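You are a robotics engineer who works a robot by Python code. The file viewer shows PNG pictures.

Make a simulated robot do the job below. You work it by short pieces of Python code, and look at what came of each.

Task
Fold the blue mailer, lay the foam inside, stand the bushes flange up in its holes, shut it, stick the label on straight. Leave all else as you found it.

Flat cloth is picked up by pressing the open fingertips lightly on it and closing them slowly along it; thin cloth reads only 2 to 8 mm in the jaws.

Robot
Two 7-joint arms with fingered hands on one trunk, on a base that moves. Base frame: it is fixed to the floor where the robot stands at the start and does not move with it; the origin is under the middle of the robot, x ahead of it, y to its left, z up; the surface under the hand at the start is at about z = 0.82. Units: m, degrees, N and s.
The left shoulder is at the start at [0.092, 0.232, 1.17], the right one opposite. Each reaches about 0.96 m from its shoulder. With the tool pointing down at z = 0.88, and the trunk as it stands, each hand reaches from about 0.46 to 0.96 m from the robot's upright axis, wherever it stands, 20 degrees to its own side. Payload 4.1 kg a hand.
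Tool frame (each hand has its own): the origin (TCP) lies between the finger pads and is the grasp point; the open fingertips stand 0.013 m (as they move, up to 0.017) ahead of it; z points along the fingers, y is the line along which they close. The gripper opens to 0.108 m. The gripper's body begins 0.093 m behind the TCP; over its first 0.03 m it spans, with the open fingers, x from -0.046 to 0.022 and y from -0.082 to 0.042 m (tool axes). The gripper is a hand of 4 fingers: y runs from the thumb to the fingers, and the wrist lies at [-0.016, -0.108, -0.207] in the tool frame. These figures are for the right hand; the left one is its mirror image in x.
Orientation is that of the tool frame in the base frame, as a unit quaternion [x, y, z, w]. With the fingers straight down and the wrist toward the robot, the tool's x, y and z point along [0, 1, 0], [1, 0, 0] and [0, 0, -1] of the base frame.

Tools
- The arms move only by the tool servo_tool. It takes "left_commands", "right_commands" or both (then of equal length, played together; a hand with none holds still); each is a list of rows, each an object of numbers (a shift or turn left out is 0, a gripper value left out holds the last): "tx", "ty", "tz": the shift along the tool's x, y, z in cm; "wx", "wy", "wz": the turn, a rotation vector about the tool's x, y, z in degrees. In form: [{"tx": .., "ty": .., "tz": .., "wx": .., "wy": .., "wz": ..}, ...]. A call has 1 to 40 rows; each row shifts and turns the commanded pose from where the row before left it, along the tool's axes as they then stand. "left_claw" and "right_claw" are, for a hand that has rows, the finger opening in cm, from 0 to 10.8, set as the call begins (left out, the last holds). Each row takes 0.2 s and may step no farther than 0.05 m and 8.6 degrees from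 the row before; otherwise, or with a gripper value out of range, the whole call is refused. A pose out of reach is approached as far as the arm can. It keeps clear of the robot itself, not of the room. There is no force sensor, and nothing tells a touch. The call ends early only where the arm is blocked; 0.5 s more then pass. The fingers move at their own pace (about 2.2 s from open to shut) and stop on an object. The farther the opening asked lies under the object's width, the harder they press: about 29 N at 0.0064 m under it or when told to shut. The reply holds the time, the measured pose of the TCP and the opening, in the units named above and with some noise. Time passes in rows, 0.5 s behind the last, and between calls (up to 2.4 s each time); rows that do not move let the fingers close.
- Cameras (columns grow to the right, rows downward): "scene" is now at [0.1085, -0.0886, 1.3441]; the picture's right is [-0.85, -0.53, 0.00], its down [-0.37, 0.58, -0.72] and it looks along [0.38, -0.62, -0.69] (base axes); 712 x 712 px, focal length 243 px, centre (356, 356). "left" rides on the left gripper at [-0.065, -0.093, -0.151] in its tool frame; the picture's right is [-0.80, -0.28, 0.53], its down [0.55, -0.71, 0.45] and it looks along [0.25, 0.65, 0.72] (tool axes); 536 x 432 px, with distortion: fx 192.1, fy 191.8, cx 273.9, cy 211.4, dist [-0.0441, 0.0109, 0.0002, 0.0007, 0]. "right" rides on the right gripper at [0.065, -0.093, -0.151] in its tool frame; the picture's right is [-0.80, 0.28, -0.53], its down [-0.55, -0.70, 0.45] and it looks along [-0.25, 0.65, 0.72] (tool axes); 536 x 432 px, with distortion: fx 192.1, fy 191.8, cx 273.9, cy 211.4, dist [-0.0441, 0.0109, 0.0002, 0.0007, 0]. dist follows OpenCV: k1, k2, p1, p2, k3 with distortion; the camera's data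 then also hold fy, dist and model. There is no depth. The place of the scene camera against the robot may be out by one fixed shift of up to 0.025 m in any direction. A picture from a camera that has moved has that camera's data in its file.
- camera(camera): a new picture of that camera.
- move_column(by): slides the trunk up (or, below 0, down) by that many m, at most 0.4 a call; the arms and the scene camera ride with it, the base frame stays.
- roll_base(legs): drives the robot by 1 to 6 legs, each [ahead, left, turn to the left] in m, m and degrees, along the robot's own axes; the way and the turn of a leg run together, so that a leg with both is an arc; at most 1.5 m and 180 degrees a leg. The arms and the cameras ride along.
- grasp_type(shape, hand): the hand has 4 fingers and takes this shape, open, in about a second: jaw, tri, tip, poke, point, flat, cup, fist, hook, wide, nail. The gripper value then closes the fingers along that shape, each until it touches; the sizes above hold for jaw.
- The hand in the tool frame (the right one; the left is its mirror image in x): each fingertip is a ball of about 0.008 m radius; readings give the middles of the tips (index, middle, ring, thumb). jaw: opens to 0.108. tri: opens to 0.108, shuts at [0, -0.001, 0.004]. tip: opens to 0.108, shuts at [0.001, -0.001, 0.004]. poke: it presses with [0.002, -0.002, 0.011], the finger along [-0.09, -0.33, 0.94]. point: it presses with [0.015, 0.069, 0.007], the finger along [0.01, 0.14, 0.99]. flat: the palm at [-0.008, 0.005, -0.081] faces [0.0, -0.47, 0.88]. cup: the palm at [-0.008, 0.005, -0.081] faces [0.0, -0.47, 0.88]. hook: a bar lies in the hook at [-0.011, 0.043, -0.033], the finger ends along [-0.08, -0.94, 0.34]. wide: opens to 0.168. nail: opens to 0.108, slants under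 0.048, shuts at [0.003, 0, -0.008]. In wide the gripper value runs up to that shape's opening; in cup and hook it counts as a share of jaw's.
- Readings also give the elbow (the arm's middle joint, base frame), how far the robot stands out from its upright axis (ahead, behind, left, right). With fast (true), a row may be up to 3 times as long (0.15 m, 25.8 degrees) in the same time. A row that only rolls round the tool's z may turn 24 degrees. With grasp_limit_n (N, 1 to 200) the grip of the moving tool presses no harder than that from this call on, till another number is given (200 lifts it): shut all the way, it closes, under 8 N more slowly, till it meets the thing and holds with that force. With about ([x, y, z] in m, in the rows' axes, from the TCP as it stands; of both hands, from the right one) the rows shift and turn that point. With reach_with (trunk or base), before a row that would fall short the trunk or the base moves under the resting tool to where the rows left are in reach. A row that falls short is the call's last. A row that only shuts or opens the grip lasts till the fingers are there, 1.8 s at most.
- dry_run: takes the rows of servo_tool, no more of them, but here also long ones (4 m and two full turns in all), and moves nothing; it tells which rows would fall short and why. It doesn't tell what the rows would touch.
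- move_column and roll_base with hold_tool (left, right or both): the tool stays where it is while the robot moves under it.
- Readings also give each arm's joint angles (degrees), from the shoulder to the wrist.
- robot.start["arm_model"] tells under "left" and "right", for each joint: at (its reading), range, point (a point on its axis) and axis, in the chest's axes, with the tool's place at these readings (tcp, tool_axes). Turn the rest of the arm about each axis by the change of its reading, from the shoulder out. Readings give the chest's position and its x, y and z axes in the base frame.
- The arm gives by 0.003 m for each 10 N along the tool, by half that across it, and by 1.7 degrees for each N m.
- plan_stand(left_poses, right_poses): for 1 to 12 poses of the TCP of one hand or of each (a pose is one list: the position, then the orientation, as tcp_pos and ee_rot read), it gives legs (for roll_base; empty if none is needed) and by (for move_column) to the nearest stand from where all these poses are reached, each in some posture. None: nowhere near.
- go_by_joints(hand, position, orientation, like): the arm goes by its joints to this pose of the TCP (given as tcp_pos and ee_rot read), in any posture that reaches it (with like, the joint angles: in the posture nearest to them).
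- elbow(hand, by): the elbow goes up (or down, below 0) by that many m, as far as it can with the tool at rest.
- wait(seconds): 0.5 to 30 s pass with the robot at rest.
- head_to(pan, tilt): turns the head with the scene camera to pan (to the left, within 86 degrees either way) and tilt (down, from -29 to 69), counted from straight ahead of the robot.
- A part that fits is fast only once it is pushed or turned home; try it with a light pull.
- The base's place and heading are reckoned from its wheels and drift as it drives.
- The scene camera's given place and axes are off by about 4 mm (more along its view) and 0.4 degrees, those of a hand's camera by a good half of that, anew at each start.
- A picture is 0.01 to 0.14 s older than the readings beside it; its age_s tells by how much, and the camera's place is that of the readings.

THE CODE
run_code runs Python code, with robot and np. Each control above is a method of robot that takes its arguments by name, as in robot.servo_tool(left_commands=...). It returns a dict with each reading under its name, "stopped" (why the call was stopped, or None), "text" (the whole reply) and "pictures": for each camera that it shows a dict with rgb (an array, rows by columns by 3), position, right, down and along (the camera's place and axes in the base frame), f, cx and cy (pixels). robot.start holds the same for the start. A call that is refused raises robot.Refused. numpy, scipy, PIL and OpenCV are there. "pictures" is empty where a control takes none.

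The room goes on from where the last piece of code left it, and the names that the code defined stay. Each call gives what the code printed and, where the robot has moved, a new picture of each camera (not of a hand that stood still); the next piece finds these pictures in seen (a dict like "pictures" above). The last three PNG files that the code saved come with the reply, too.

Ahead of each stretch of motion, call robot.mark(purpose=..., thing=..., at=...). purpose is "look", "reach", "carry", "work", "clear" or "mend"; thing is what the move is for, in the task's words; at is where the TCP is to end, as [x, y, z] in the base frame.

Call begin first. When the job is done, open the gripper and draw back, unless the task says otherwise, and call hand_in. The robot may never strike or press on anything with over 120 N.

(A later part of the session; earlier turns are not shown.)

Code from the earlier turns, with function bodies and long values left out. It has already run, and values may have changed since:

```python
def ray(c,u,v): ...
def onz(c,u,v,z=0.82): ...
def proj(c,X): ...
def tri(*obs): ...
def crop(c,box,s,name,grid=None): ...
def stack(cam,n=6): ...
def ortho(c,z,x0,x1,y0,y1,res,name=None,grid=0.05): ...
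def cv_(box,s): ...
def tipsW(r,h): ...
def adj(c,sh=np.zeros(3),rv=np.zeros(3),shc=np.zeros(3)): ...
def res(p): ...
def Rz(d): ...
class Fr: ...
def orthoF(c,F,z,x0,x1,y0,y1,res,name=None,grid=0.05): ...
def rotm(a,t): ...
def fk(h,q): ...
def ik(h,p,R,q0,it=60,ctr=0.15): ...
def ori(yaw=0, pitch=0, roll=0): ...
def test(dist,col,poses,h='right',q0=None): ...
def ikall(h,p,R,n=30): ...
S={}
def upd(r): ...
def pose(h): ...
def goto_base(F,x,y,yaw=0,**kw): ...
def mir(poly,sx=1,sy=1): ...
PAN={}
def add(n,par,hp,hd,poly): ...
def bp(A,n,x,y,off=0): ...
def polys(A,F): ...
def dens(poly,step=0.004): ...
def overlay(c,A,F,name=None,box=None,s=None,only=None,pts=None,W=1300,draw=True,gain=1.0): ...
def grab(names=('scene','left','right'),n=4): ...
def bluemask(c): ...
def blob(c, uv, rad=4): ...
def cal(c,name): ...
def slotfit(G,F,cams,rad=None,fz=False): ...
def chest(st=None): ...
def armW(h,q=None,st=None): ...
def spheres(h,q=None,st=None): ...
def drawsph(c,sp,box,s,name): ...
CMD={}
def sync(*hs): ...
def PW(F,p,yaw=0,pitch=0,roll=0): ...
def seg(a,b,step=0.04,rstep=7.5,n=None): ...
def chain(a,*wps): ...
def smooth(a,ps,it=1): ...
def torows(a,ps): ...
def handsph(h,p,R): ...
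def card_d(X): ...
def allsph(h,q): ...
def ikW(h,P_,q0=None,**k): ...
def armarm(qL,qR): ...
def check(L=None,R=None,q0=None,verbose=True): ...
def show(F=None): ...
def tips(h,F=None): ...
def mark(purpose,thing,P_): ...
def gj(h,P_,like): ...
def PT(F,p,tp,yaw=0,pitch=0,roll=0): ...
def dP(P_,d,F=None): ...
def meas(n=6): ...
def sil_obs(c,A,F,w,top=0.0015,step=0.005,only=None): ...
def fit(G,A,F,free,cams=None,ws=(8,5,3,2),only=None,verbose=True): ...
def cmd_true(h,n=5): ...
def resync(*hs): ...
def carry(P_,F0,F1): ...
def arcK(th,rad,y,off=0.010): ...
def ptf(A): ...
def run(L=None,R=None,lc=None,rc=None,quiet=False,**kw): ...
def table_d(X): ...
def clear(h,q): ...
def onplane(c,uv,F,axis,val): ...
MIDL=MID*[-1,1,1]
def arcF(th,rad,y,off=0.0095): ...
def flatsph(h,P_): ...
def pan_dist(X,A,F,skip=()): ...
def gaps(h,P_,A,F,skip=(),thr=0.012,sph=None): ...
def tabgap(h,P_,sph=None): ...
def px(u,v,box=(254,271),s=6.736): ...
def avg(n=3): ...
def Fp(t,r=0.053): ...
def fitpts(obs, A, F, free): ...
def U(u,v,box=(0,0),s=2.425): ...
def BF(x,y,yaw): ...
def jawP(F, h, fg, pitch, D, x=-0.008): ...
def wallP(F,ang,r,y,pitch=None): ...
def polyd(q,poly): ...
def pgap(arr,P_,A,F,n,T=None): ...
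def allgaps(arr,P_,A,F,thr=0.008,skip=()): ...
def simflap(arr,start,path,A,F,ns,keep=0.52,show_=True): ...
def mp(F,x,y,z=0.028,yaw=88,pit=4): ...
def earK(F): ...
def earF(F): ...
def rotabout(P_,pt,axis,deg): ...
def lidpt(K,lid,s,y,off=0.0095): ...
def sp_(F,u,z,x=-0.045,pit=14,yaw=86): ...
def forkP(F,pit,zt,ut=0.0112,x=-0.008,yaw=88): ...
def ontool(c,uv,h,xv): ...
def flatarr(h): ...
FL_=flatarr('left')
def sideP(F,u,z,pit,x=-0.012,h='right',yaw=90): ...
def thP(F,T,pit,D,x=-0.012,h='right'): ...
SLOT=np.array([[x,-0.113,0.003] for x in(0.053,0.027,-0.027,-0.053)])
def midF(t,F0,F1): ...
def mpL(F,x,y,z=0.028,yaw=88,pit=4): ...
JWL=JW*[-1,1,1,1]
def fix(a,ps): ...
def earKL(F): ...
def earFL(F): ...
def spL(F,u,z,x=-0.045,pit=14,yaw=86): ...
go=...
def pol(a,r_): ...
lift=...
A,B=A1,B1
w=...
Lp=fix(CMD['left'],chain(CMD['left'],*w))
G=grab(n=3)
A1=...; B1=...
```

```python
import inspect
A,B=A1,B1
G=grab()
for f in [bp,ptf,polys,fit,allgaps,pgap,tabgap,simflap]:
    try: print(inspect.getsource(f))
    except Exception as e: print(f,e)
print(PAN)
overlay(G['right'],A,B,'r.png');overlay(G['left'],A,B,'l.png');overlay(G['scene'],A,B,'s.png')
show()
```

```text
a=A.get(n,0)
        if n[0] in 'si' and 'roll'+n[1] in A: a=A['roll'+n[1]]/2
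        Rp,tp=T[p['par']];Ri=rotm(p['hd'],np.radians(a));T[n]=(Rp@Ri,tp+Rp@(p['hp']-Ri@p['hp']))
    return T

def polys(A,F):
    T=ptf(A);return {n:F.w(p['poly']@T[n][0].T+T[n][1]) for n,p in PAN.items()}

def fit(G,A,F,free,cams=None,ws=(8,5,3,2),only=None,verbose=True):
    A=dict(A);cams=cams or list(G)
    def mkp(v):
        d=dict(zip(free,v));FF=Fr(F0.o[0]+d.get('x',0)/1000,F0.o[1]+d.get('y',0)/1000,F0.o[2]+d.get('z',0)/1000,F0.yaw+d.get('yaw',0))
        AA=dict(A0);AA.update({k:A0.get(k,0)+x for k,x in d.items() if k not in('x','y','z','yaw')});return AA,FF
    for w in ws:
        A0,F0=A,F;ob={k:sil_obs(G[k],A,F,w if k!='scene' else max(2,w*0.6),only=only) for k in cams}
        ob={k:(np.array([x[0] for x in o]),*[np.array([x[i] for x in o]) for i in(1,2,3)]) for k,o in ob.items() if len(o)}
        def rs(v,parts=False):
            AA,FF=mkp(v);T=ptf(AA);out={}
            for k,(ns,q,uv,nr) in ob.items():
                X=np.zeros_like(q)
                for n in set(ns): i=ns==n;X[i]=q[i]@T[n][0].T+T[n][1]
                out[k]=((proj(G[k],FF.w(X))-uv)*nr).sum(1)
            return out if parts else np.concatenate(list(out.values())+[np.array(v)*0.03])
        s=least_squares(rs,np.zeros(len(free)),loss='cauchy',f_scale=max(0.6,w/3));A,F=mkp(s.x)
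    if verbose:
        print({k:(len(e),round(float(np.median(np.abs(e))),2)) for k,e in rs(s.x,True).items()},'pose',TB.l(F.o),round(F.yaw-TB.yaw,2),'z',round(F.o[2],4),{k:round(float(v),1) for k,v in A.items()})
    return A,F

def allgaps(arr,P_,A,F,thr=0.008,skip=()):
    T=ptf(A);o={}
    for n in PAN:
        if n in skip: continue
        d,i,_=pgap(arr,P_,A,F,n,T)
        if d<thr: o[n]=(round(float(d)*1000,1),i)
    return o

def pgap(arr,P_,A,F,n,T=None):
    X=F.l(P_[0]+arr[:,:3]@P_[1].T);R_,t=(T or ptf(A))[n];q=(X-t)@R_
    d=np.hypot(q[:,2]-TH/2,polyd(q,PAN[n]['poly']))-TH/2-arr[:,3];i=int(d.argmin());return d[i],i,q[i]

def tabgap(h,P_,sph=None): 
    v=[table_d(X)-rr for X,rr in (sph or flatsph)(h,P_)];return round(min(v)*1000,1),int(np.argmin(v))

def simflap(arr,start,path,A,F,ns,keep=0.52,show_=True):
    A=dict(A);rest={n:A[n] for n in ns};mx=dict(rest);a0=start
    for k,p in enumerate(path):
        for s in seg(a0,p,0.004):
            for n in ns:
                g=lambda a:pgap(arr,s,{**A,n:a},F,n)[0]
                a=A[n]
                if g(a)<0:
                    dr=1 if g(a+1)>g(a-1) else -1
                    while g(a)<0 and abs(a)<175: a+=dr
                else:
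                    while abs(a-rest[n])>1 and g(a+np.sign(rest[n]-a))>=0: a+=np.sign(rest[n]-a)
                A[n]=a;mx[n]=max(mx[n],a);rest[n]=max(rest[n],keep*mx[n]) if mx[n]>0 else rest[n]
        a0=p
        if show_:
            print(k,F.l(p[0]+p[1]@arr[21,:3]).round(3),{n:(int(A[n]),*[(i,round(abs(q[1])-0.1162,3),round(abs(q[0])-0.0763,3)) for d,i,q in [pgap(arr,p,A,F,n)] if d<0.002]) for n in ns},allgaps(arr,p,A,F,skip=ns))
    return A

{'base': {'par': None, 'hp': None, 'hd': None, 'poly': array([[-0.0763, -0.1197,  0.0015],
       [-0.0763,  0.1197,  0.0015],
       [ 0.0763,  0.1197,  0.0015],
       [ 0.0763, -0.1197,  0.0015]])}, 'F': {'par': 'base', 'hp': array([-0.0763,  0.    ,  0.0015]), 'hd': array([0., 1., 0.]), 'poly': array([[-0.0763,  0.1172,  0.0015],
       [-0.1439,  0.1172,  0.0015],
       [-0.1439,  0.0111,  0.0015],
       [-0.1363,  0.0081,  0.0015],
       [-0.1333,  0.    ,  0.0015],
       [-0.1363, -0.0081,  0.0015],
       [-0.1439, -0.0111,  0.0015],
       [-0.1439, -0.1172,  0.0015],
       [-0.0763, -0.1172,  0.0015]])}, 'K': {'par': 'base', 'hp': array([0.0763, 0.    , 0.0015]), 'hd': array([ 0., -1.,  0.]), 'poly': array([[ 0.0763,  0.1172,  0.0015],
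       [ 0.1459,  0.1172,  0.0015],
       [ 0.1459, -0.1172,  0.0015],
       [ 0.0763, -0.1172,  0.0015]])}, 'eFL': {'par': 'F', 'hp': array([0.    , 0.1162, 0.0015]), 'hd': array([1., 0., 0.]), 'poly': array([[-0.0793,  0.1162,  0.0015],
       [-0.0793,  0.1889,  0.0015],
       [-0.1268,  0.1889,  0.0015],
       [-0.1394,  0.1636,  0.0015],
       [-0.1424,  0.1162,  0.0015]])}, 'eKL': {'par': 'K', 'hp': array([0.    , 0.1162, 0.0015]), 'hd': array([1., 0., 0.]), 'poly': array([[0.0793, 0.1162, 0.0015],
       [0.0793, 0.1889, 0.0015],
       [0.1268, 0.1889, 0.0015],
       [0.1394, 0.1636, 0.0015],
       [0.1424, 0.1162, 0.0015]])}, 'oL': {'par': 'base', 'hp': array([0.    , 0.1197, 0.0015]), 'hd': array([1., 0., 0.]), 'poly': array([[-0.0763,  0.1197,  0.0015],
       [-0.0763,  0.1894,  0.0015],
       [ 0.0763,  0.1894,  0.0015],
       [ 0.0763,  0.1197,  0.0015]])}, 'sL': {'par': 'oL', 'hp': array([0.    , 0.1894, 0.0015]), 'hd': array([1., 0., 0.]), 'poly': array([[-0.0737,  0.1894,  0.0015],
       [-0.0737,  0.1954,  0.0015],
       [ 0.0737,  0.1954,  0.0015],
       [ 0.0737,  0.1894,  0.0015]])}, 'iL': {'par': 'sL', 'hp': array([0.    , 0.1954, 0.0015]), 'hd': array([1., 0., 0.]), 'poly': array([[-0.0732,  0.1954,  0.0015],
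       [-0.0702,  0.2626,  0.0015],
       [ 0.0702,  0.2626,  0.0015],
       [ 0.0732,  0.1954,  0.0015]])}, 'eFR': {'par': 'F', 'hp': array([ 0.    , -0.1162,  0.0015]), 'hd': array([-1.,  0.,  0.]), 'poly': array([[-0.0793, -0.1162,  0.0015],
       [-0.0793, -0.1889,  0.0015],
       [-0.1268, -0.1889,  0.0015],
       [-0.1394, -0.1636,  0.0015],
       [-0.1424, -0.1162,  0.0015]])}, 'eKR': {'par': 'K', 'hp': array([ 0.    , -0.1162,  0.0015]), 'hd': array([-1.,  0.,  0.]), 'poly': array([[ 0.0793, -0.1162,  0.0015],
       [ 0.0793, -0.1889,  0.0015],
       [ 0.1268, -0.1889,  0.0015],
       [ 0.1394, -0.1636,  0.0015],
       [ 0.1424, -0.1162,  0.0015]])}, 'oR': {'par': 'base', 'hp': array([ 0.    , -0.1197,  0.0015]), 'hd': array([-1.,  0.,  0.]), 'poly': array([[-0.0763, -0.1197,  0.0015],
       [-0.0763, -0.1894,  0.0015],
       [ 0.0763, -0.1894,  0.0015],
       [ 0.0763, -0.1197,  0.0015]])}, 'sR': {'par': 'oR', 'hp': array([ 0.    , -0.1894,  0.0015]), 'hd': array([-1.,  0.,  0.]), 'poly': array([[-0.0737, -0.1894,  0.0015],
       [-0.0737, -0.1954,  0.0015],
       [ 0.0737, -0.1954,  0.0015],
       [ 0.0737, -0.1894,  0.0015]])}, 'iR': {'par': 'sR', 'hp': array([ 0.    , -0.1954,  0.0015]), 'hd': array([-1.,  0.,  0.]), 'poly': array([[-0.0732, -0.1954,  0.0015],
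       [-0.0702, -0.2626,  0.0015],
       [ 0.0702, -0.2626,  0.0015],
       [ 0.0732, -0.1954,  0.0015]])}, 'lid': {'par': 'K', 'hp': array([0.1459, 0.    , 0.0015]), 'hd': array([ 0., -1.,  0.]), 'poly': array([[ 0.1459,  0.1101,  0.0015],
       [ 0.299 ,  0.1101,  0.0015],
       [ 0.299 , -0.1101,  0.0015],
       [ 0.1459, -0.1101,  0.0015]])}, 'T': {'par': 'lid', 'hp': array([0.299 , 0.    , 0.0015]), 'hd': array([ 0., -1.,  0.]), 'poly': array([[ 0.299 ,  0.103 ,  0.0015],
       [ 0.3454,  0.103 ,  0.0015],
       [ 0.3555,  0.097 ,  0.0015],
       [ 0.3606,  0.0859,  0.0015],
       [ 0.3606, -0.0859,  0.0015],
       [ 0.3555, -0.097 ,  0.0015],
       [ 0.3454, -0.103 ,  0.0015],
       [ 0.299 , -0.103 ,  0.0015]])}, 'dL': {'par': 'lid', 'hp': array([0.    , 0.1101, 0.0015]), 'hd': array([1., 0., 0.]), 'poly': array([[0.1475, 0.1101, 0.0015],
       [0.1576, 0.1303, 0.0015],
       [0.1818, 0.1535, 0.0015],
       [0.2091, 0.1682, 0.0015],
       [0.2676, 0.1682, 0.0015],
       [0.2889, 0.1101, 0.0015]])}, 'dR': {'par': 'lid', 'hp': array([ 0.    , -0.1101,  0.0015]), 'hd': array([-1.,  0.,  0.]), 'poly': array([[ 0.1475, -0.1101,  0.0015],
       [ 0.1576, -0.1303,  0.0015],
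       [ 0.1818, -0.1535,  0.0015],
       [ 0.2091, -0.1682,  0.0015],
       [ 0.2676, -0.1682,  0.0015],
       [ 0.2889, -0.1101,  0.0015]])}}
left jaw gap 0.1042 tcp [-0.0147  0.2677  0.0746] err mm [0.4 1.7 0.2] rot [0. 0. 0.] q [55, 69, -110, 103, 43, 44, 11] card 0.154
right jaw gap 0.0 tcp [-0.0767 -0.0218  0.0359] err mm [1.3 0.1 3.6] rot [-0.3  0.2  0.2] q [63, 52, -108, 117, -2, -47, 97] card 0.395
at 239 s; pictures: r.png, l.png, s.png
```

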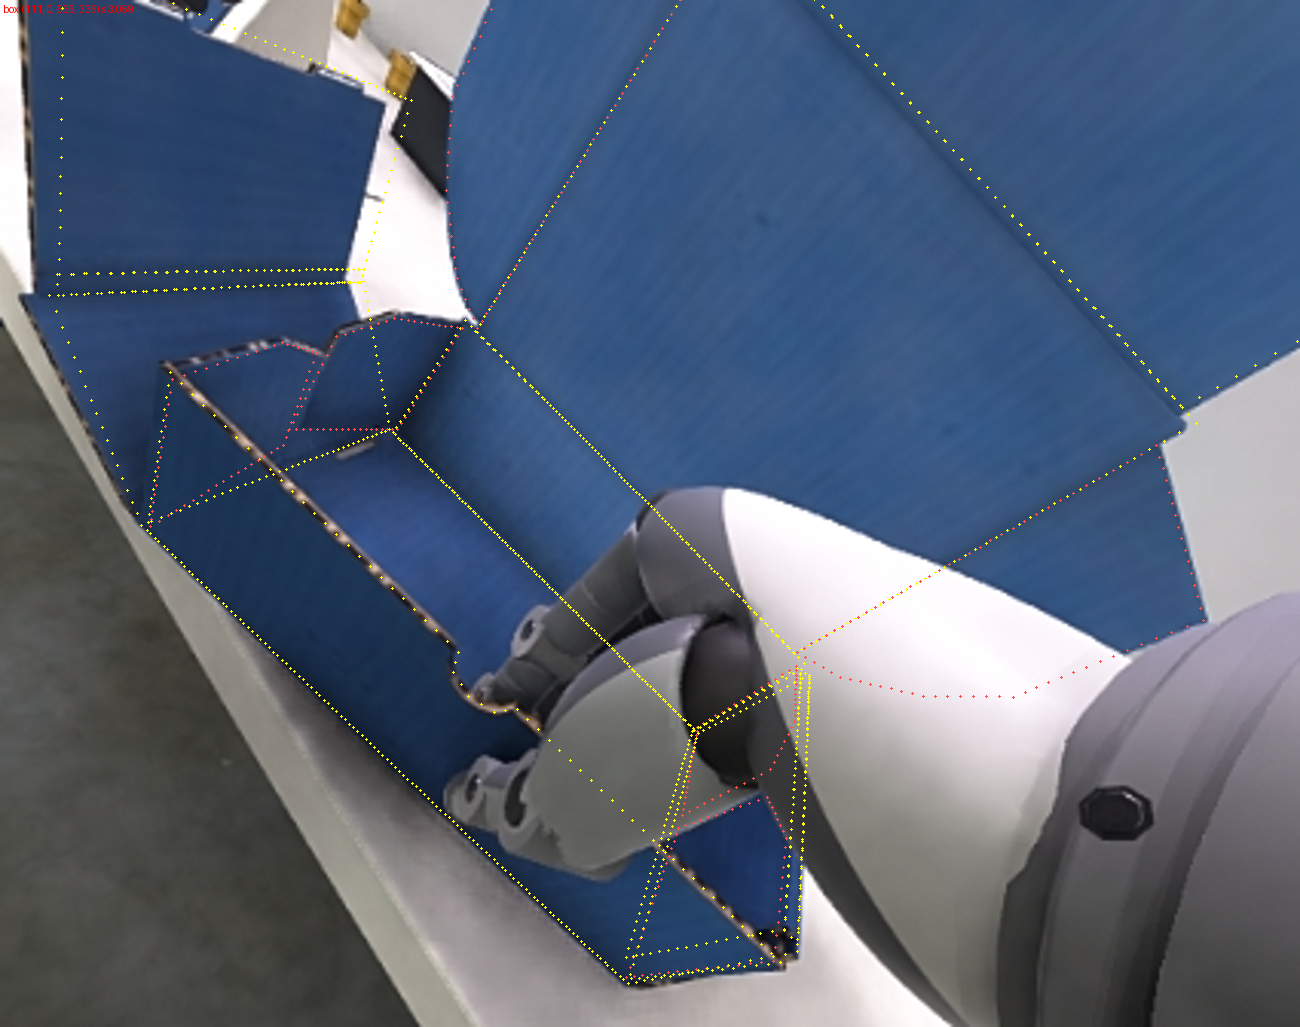

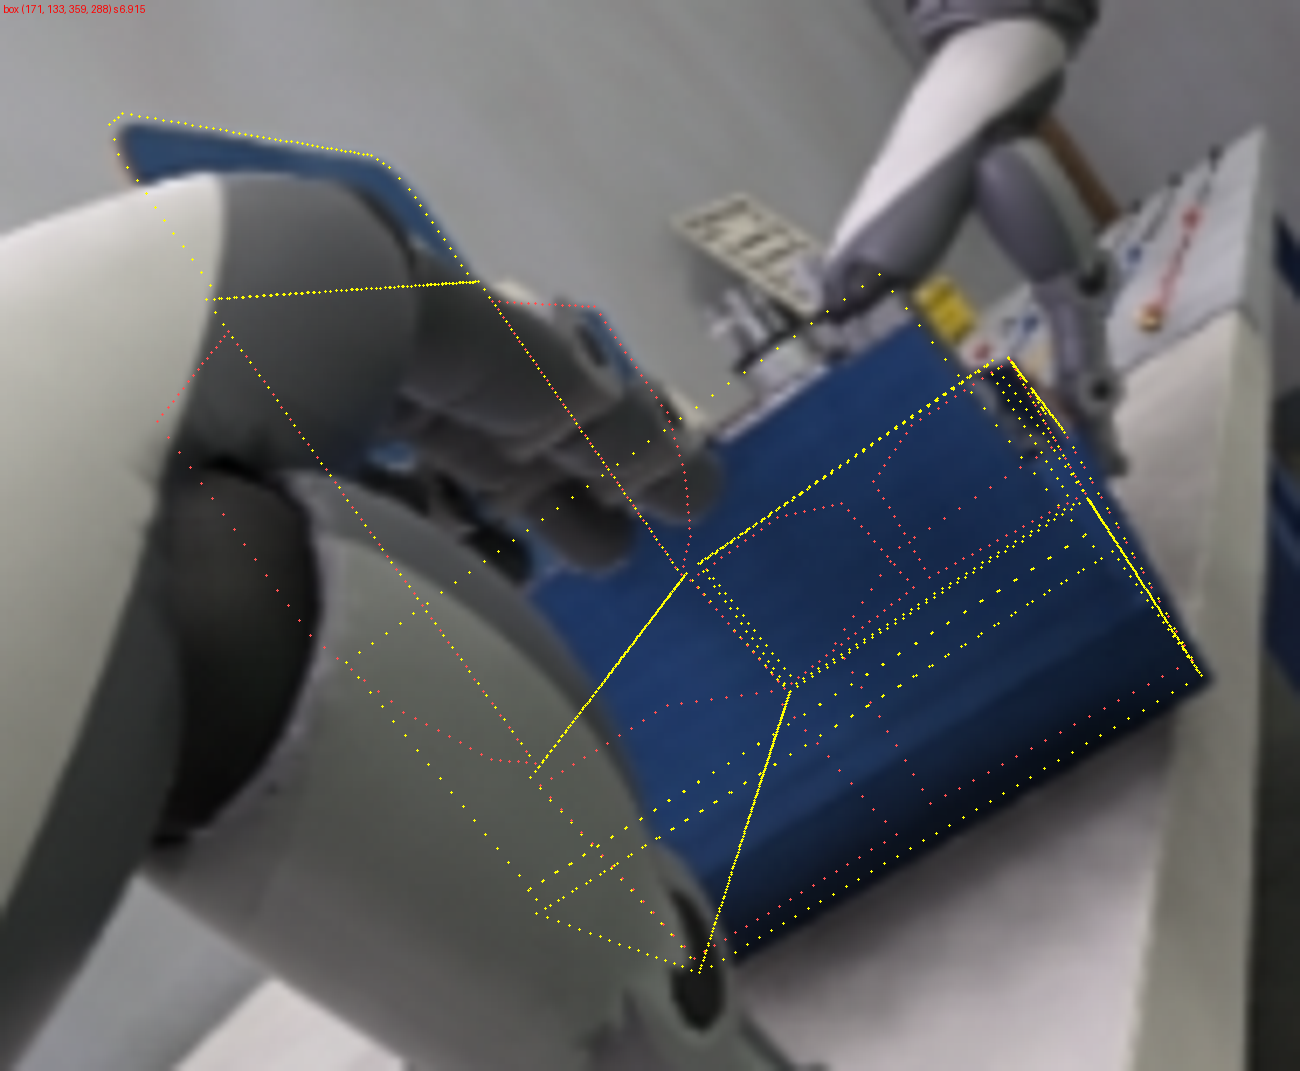

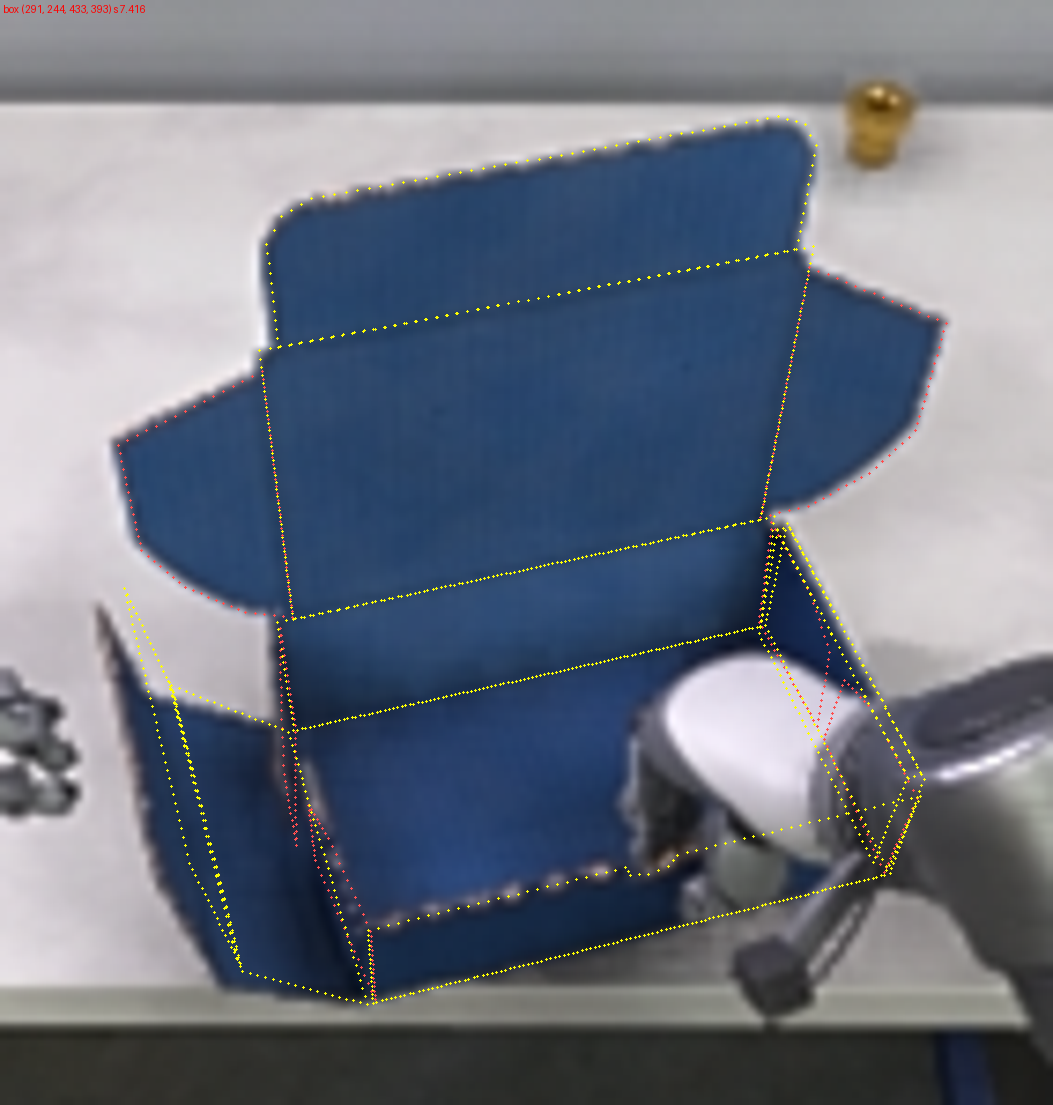

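```python
c=G['right'];bx=(111,0);s=3.060
A=fitpts([(c,'oL',-0.0763,0.1894,0.0,*U(20,295,bx,s)),(c,'oL',0.0763,0.1894,0.0015,*U(347,282,bx,s)),(c,'iL',0.0702,0.2626,0.0015,*U(385,103,bx,s))],A,B,['oL','sL'])
wp=[((0.10,0.038),47,.069),((0.08,0.039),48,.068),((0.062,0.04),48,.068),((0.046,0.042),47,.068),((0.033,0.05),40,.067),((0.019,0.053),32,.066),((0.0098,0.051),24,.066)]
W=[thP(B,t,p,D,h='left') for t,p,D in wp]
Lp=seg(CMD['left'],W[0],n=5)+fix(W[0],W[1:])
print(len(Lp));check(L=Lp)
for p in Lp: print(B.l(p[0]).round(3),allgaps(JWL,p,A,B,0.01,skip=('oL','sL','iL')),round(min(B.l(p[0]+JWL[:,:3]@p[1].T)[:,2]-JWL[:,3]),3))
```

```text
{'oL': 36.9, 'sL': 41.4} [ 3.3  2.9  0.5  1.3 -0.6  1. ]
11
left n 11 err 0.000 margin 36 card 0.130 wall 0.549 table 0.072 q [ 57.  53. -92. 108.  48.  -1.  14.]
arm-arm 0.055 at 10
[-0.014  0.252  0.073] {} 0.048
[-0.014  0.239  0.071] {} 0.046
[-0.013  0.225  0.069] {} 0.044
[-0.013  0.212  0.067] {} 0.042
[-0.012  0.198  0.065] {} 0.04
[-0.012  0.179  0.066] {} 0.04
[-0.012  0.161  0.067] {} 0.041
[-0.012  0.145  0.069] {'eFL': (7.9, 10), 'eKL': (9.3, 0)} 0.043
[-0.012  0.129  0.074] {'eFL': (7.1, 15)} 0.05
[-0.012  0.112  0.073] {'eFL': (-7.4, 15)} 0.051
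[-0.012  0.101  0.067] {'eFL': (-3.6, 15)} 0.047
at 239 s; pictures: none, as the robot has not moved
```

```python
Lp2=Lp+[thP(B,(0.009,0.048),17,.066,h='left')]
mark('work','mailer left side wall',Lp2[-1])
run(L=fix(CMD['left'],Lp2),lc=5.3)
print(tips('left'))
G=grab()
A2={**A,'oL':90,'sL':50,'iL':50,'eKL':90,'eFL':90}
overlay(G['right'],A2,B,'r.png',box=(110,20,300,200),gain=1.3);overlay(G['left'],A2,B,'l.png',gain=1.5);overlay(G['scene'],A2,B,'s.png')
```

```text
left jaw gap 0.053 tcp [-0.0106  0.099   0.0608] err mm [1.4 1.  0.3] rot [0.2 0.1 0.2] q [57, 52, -88, 110, 59, -13, 5] card 0.186
right jaw gap 0.0 tcp [-0.0765 -0.022   0.0357] err mm [ 1.5 -0.1  3.4] rot [-0.3  0.2 -0. ] q [63, 52, -108, 117, -2, -47, 97] card 0.397
[[-0.0197  0.0662  0.0664]
 [-0.0017  0.0649  0.0674]
 [ 0.0158  0.0659  0.0708]
 [-0.0068  0.1311  0.0477]]
at 241 s; pictures: scene, left, r.png, l.png, s.png
```

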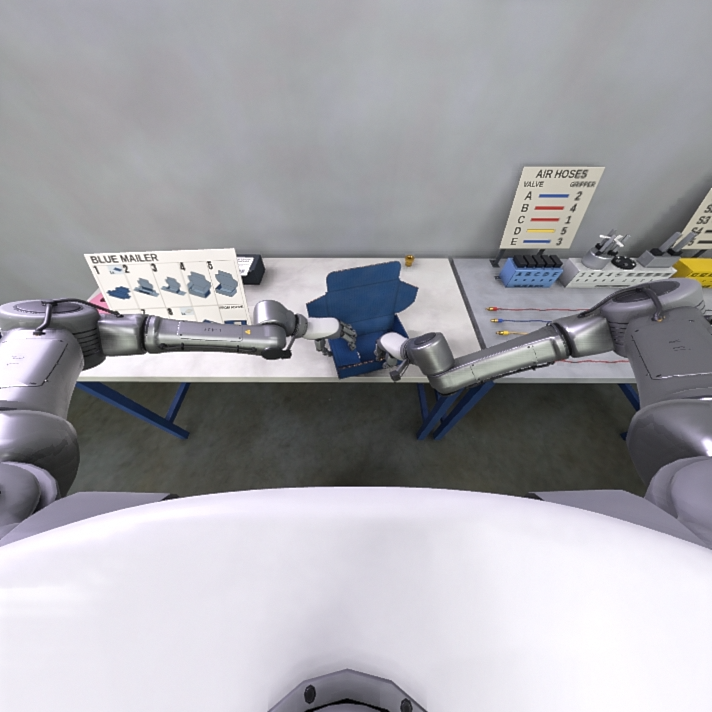

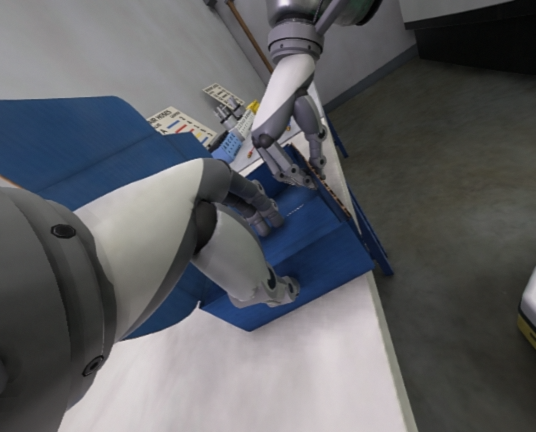

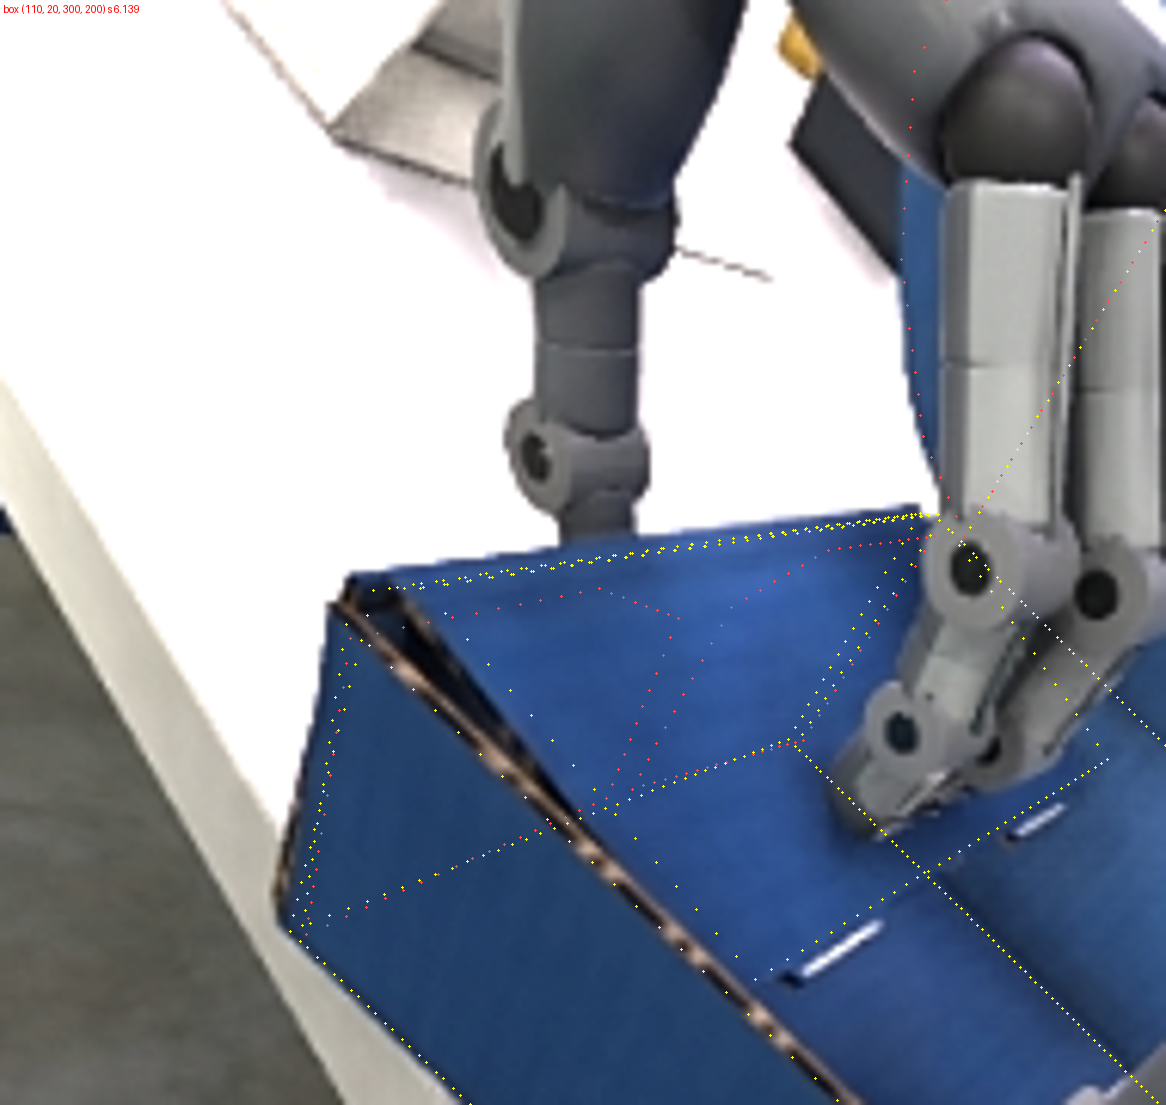

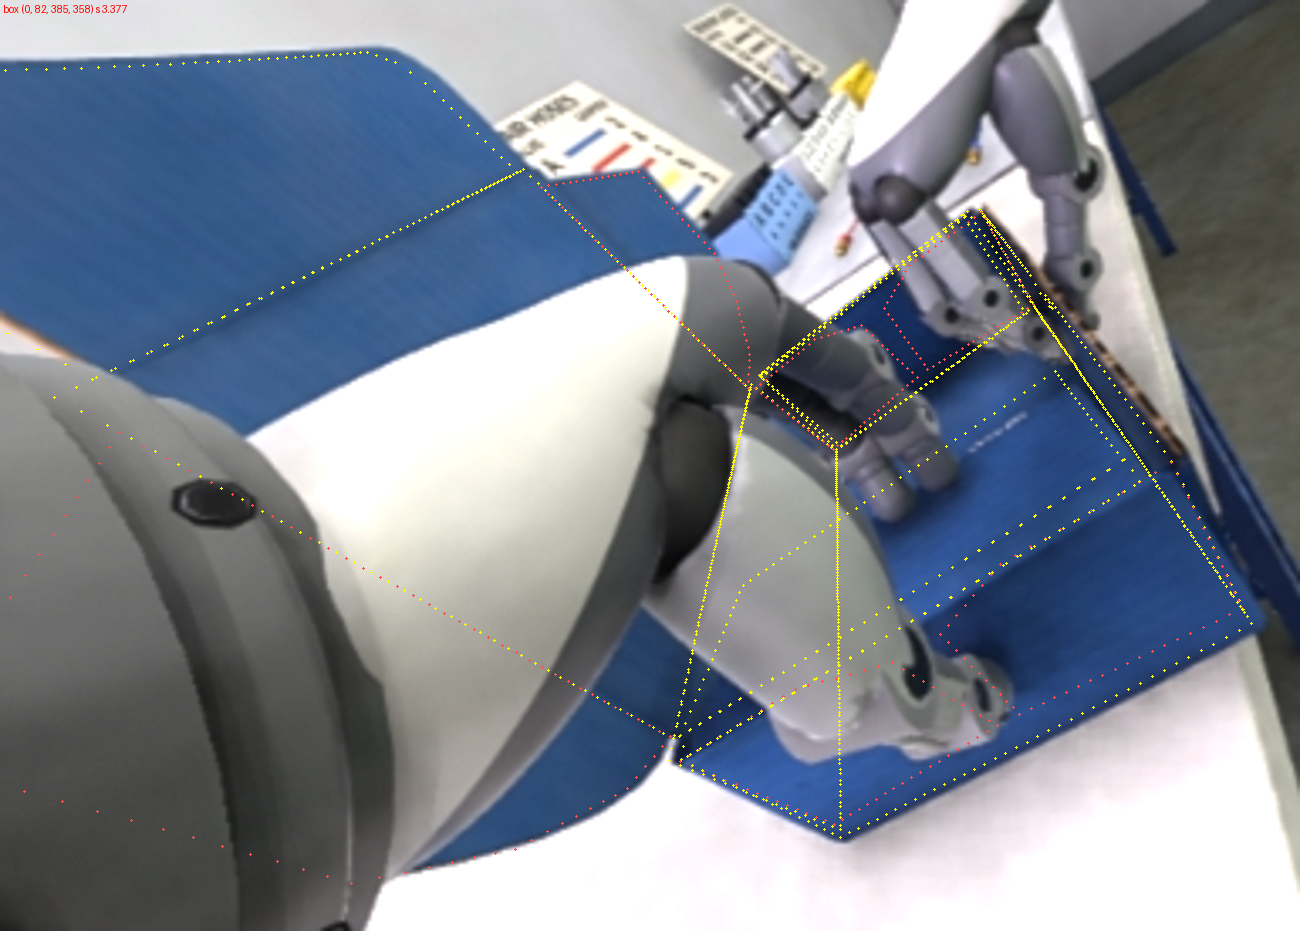

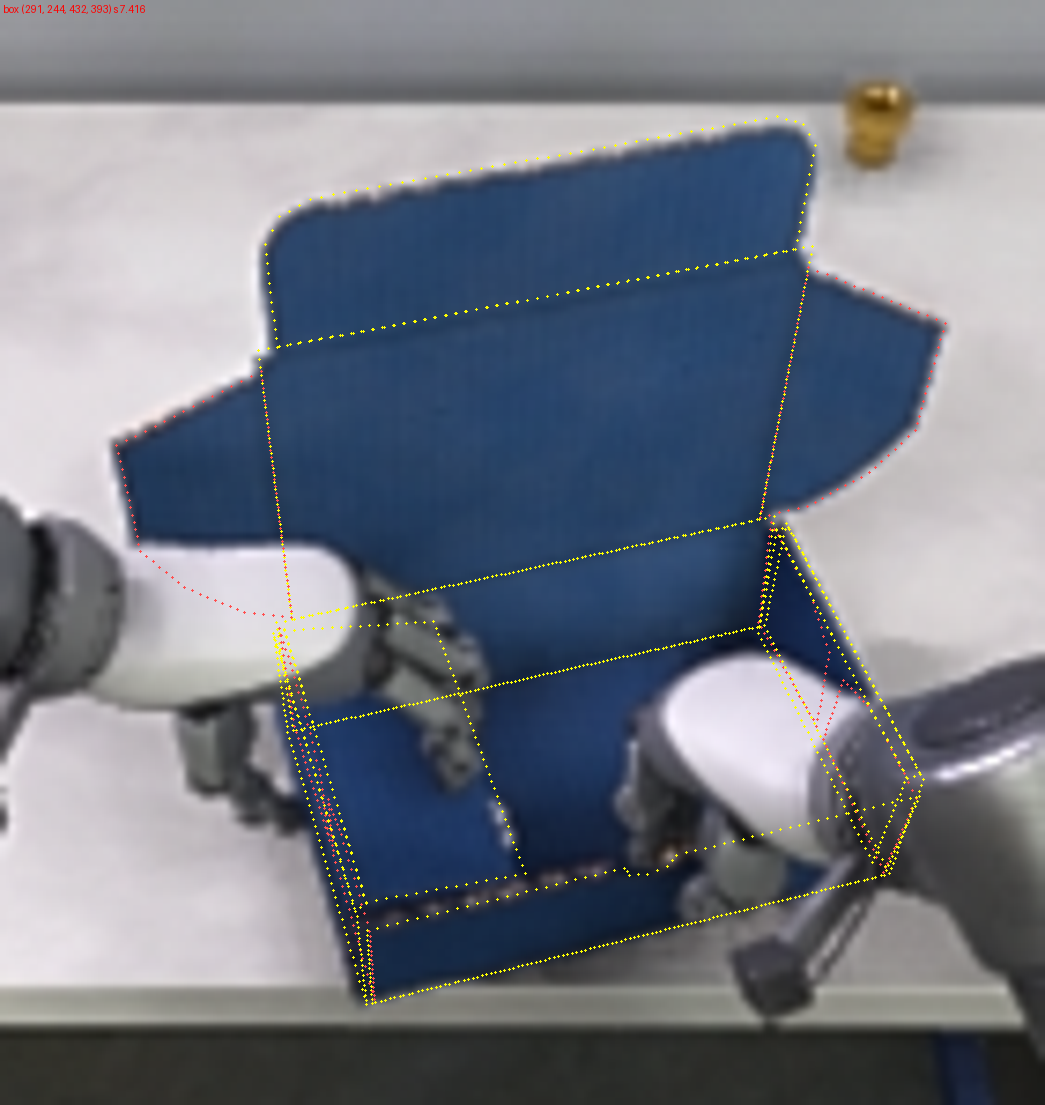

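```python
Lp=[thP(B,(0.008,0.046),10,.066,h='left')]
mark('work','mailer left side wall',Lp[-1])
run(L=fix(CMD['left'],Lp))
print(tips('left'))
G=grab()
A2={**A,'oL':90,'sL':59,'iL':59,'eKL':90,'eFL':90}
overlay(G['right'],A2,B,'r.png',box=(110,20,300,200),gain=1.3);overlay(G['left'],A2,B,'l.png',gain=1.5,box=(170,130,400,350))
```

```text
left jaw gap 0.054 tcp [-0.0122  0.0952  0.0552] err mm [-0.2 -0.6  0.5] rot [ 0.   0.2 -0.2] q [59, 50, -88, 110, 57, -22, 8] card 0.201
right jaw gap 0.0 tcp [-0.0762 -0.0223  0.0359] err mm [ 1.8 -0.4  3.6] rot [-0.3  0.2  0.1] q [63, 52, -108, 117, -2, -48, 97] card 0.397
[[-0.021   0.0618  0.0569]
 [-0.0019  0.0596  0.0573]
 [ 0.0145  0.0613  0.0613]
 [-0.0094  0.1303  0.0463]]
at 242 s; pictures: scene, left, r.png, l.png
```

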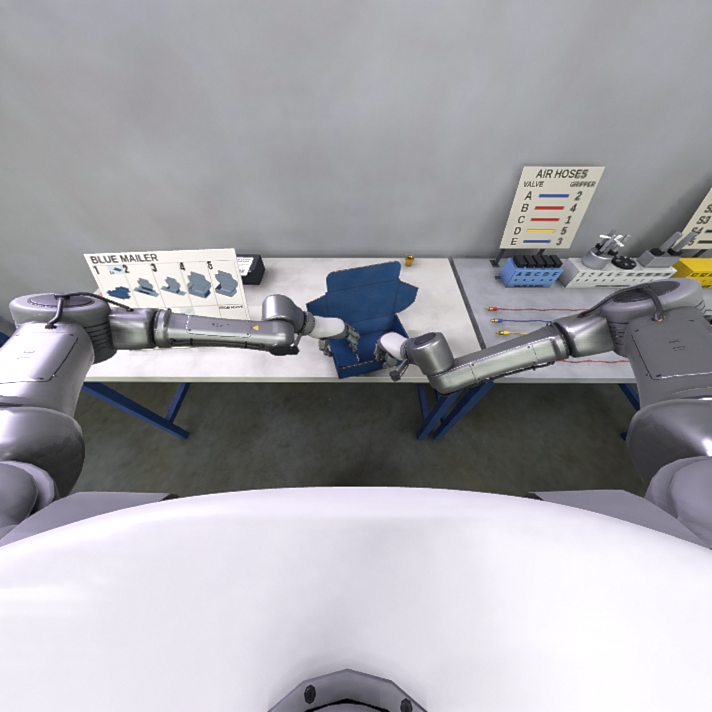

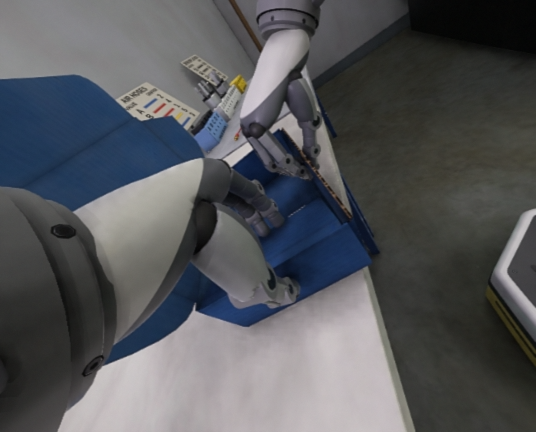

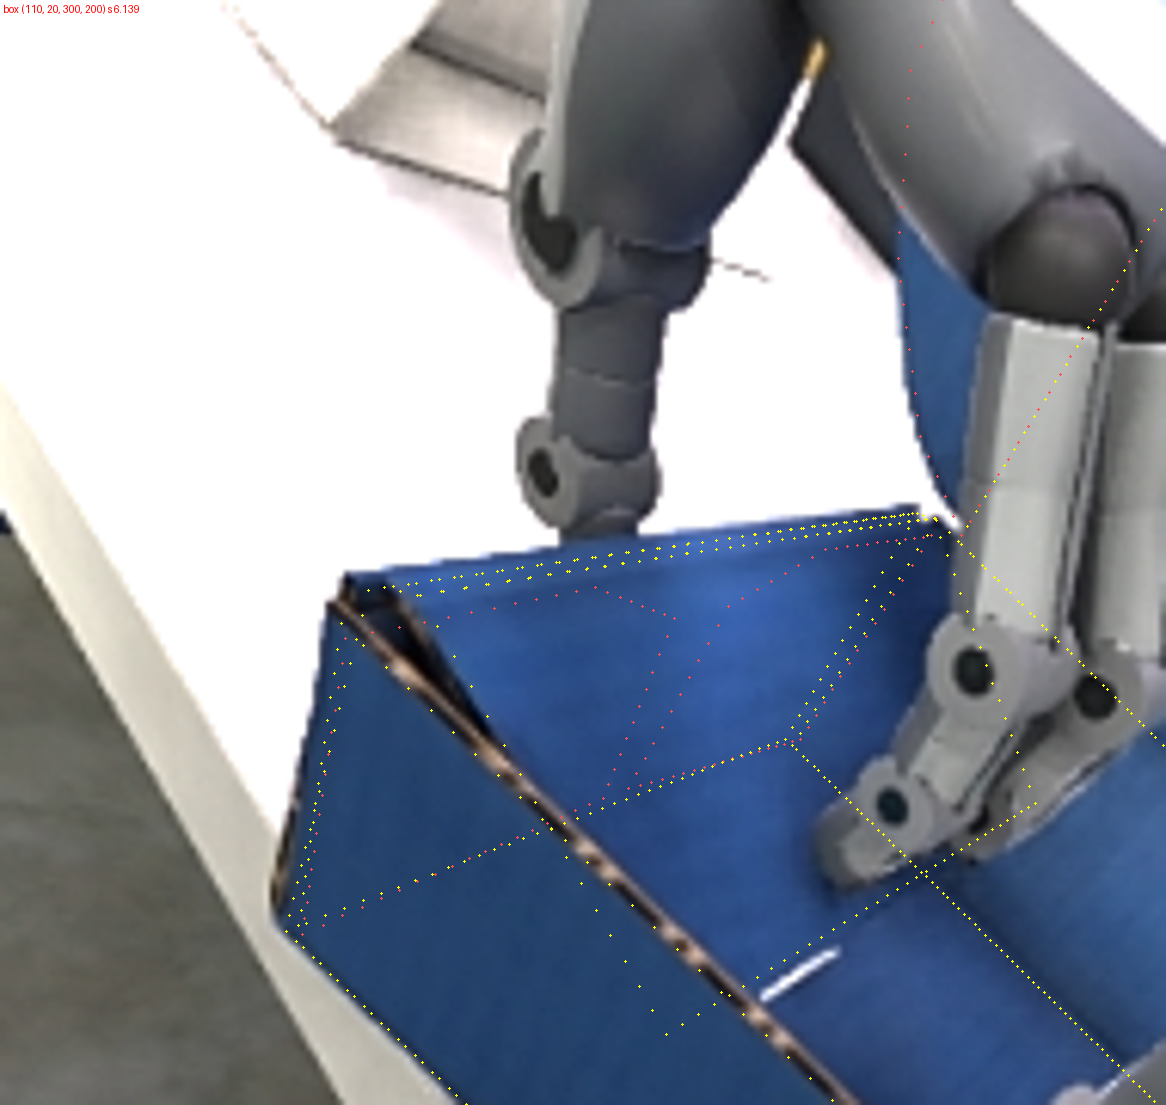

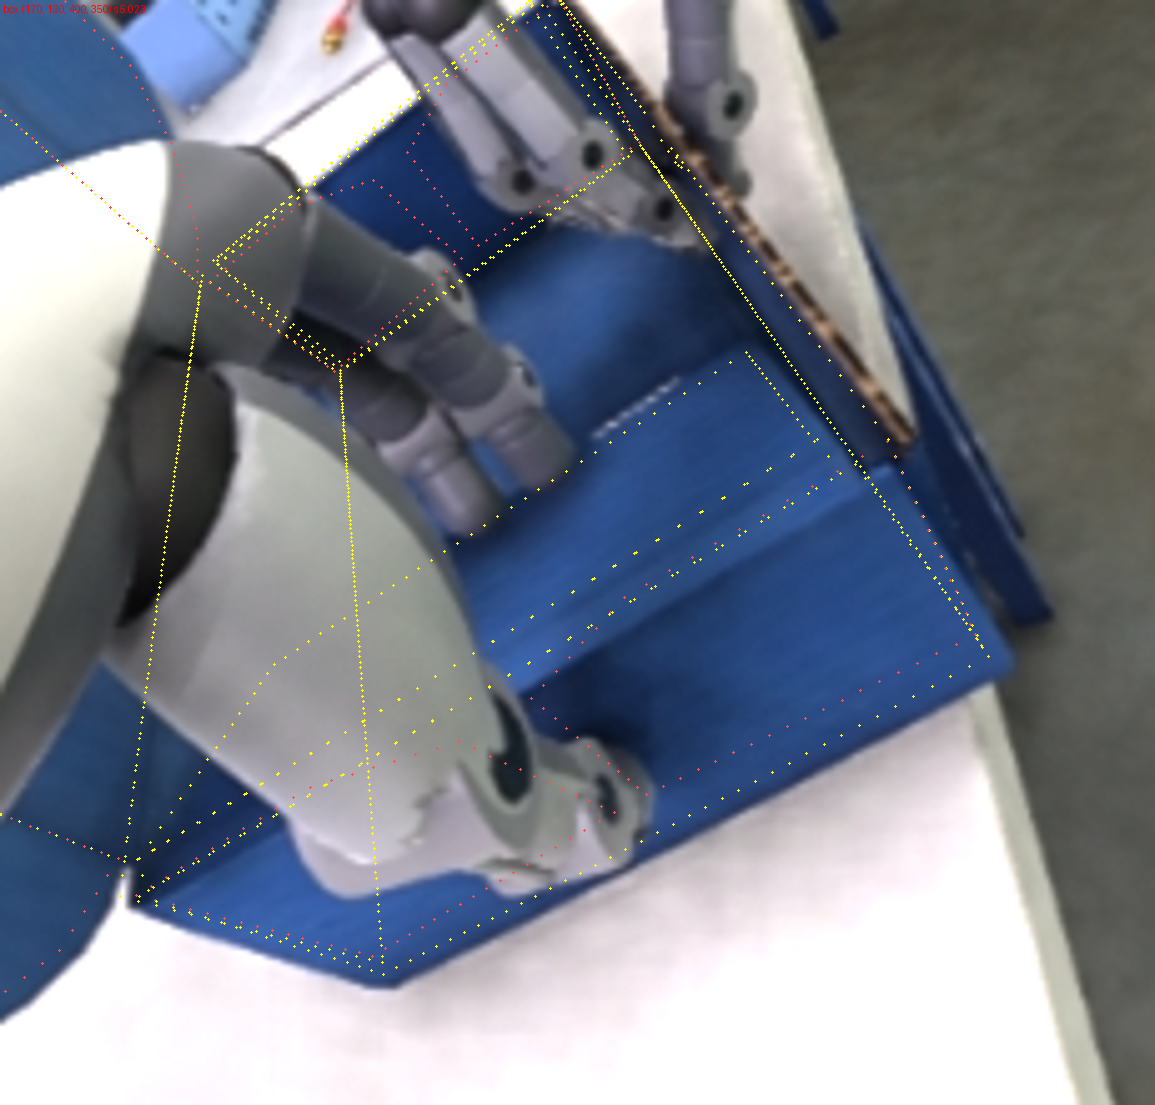

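```python
wp=[((0.009,0.044),5,.059),((0.009,0.040),0,.048),((0.009,0.034),-3,.042),((0.009,0.027),-6,.041),((0.009,0.0205),-8,.041)]
Lp=[thP(B,t,p,D,h='left') for t,p,D in wp]
mark('work','mailer left side wall',Lp[-1])
run(L=fix(CMD['left'],Lp),lc=2.6)
print(tips('left'))
G=grab()
A2={**A,'oL':90,'sL':80,'iL':80,'eKL':90,'eFL':90}
SLOTL=B.l(SLOT)*[1,-1,1] if np.abs(SLOT).max()>0.3 else SLOT*[1,-1,1]
print(SLOTL)
overlay(G['right'],A2,B,'r.png',box=(110,40,300,220),gain=1.5,pts=B.w(SLOTL));overlay(G['scene'],A2,B,'s.png')
```

```text
left jaw gap 0.0378 tcp [-0.0114  0.1087  0.0214] err mm [0.6 0.7 0.8] rot [ 0.1 -0.  -0.2] q [66, 43, -93, 106, 61, -37, 11] card 0.225
right jaw gap 0.0 tcp [-0.0764 -0.0221  0.0359] err mm [ 1.6 -0.2  3.6] rot [-0.3  0.2 -0.2] q [63, 52, -108, 117, -2, -48, 97] card 0.397
[[-0.0201  0.0852  0.0135]
 [-0.0019  0.0827  0.014 ]
 [ 0.0162  0.0821  0.0175]
 [-0.0101  0.1313  0.0231]]
[[ 0.053  0.113  0.003]
 [ 0.027  0.113  0.003]
 [-0.027  0.113  0.003]
 [-0.053  0.113  0.003]]
at 244 s; pictures: scene, left, r.png, s.png
```

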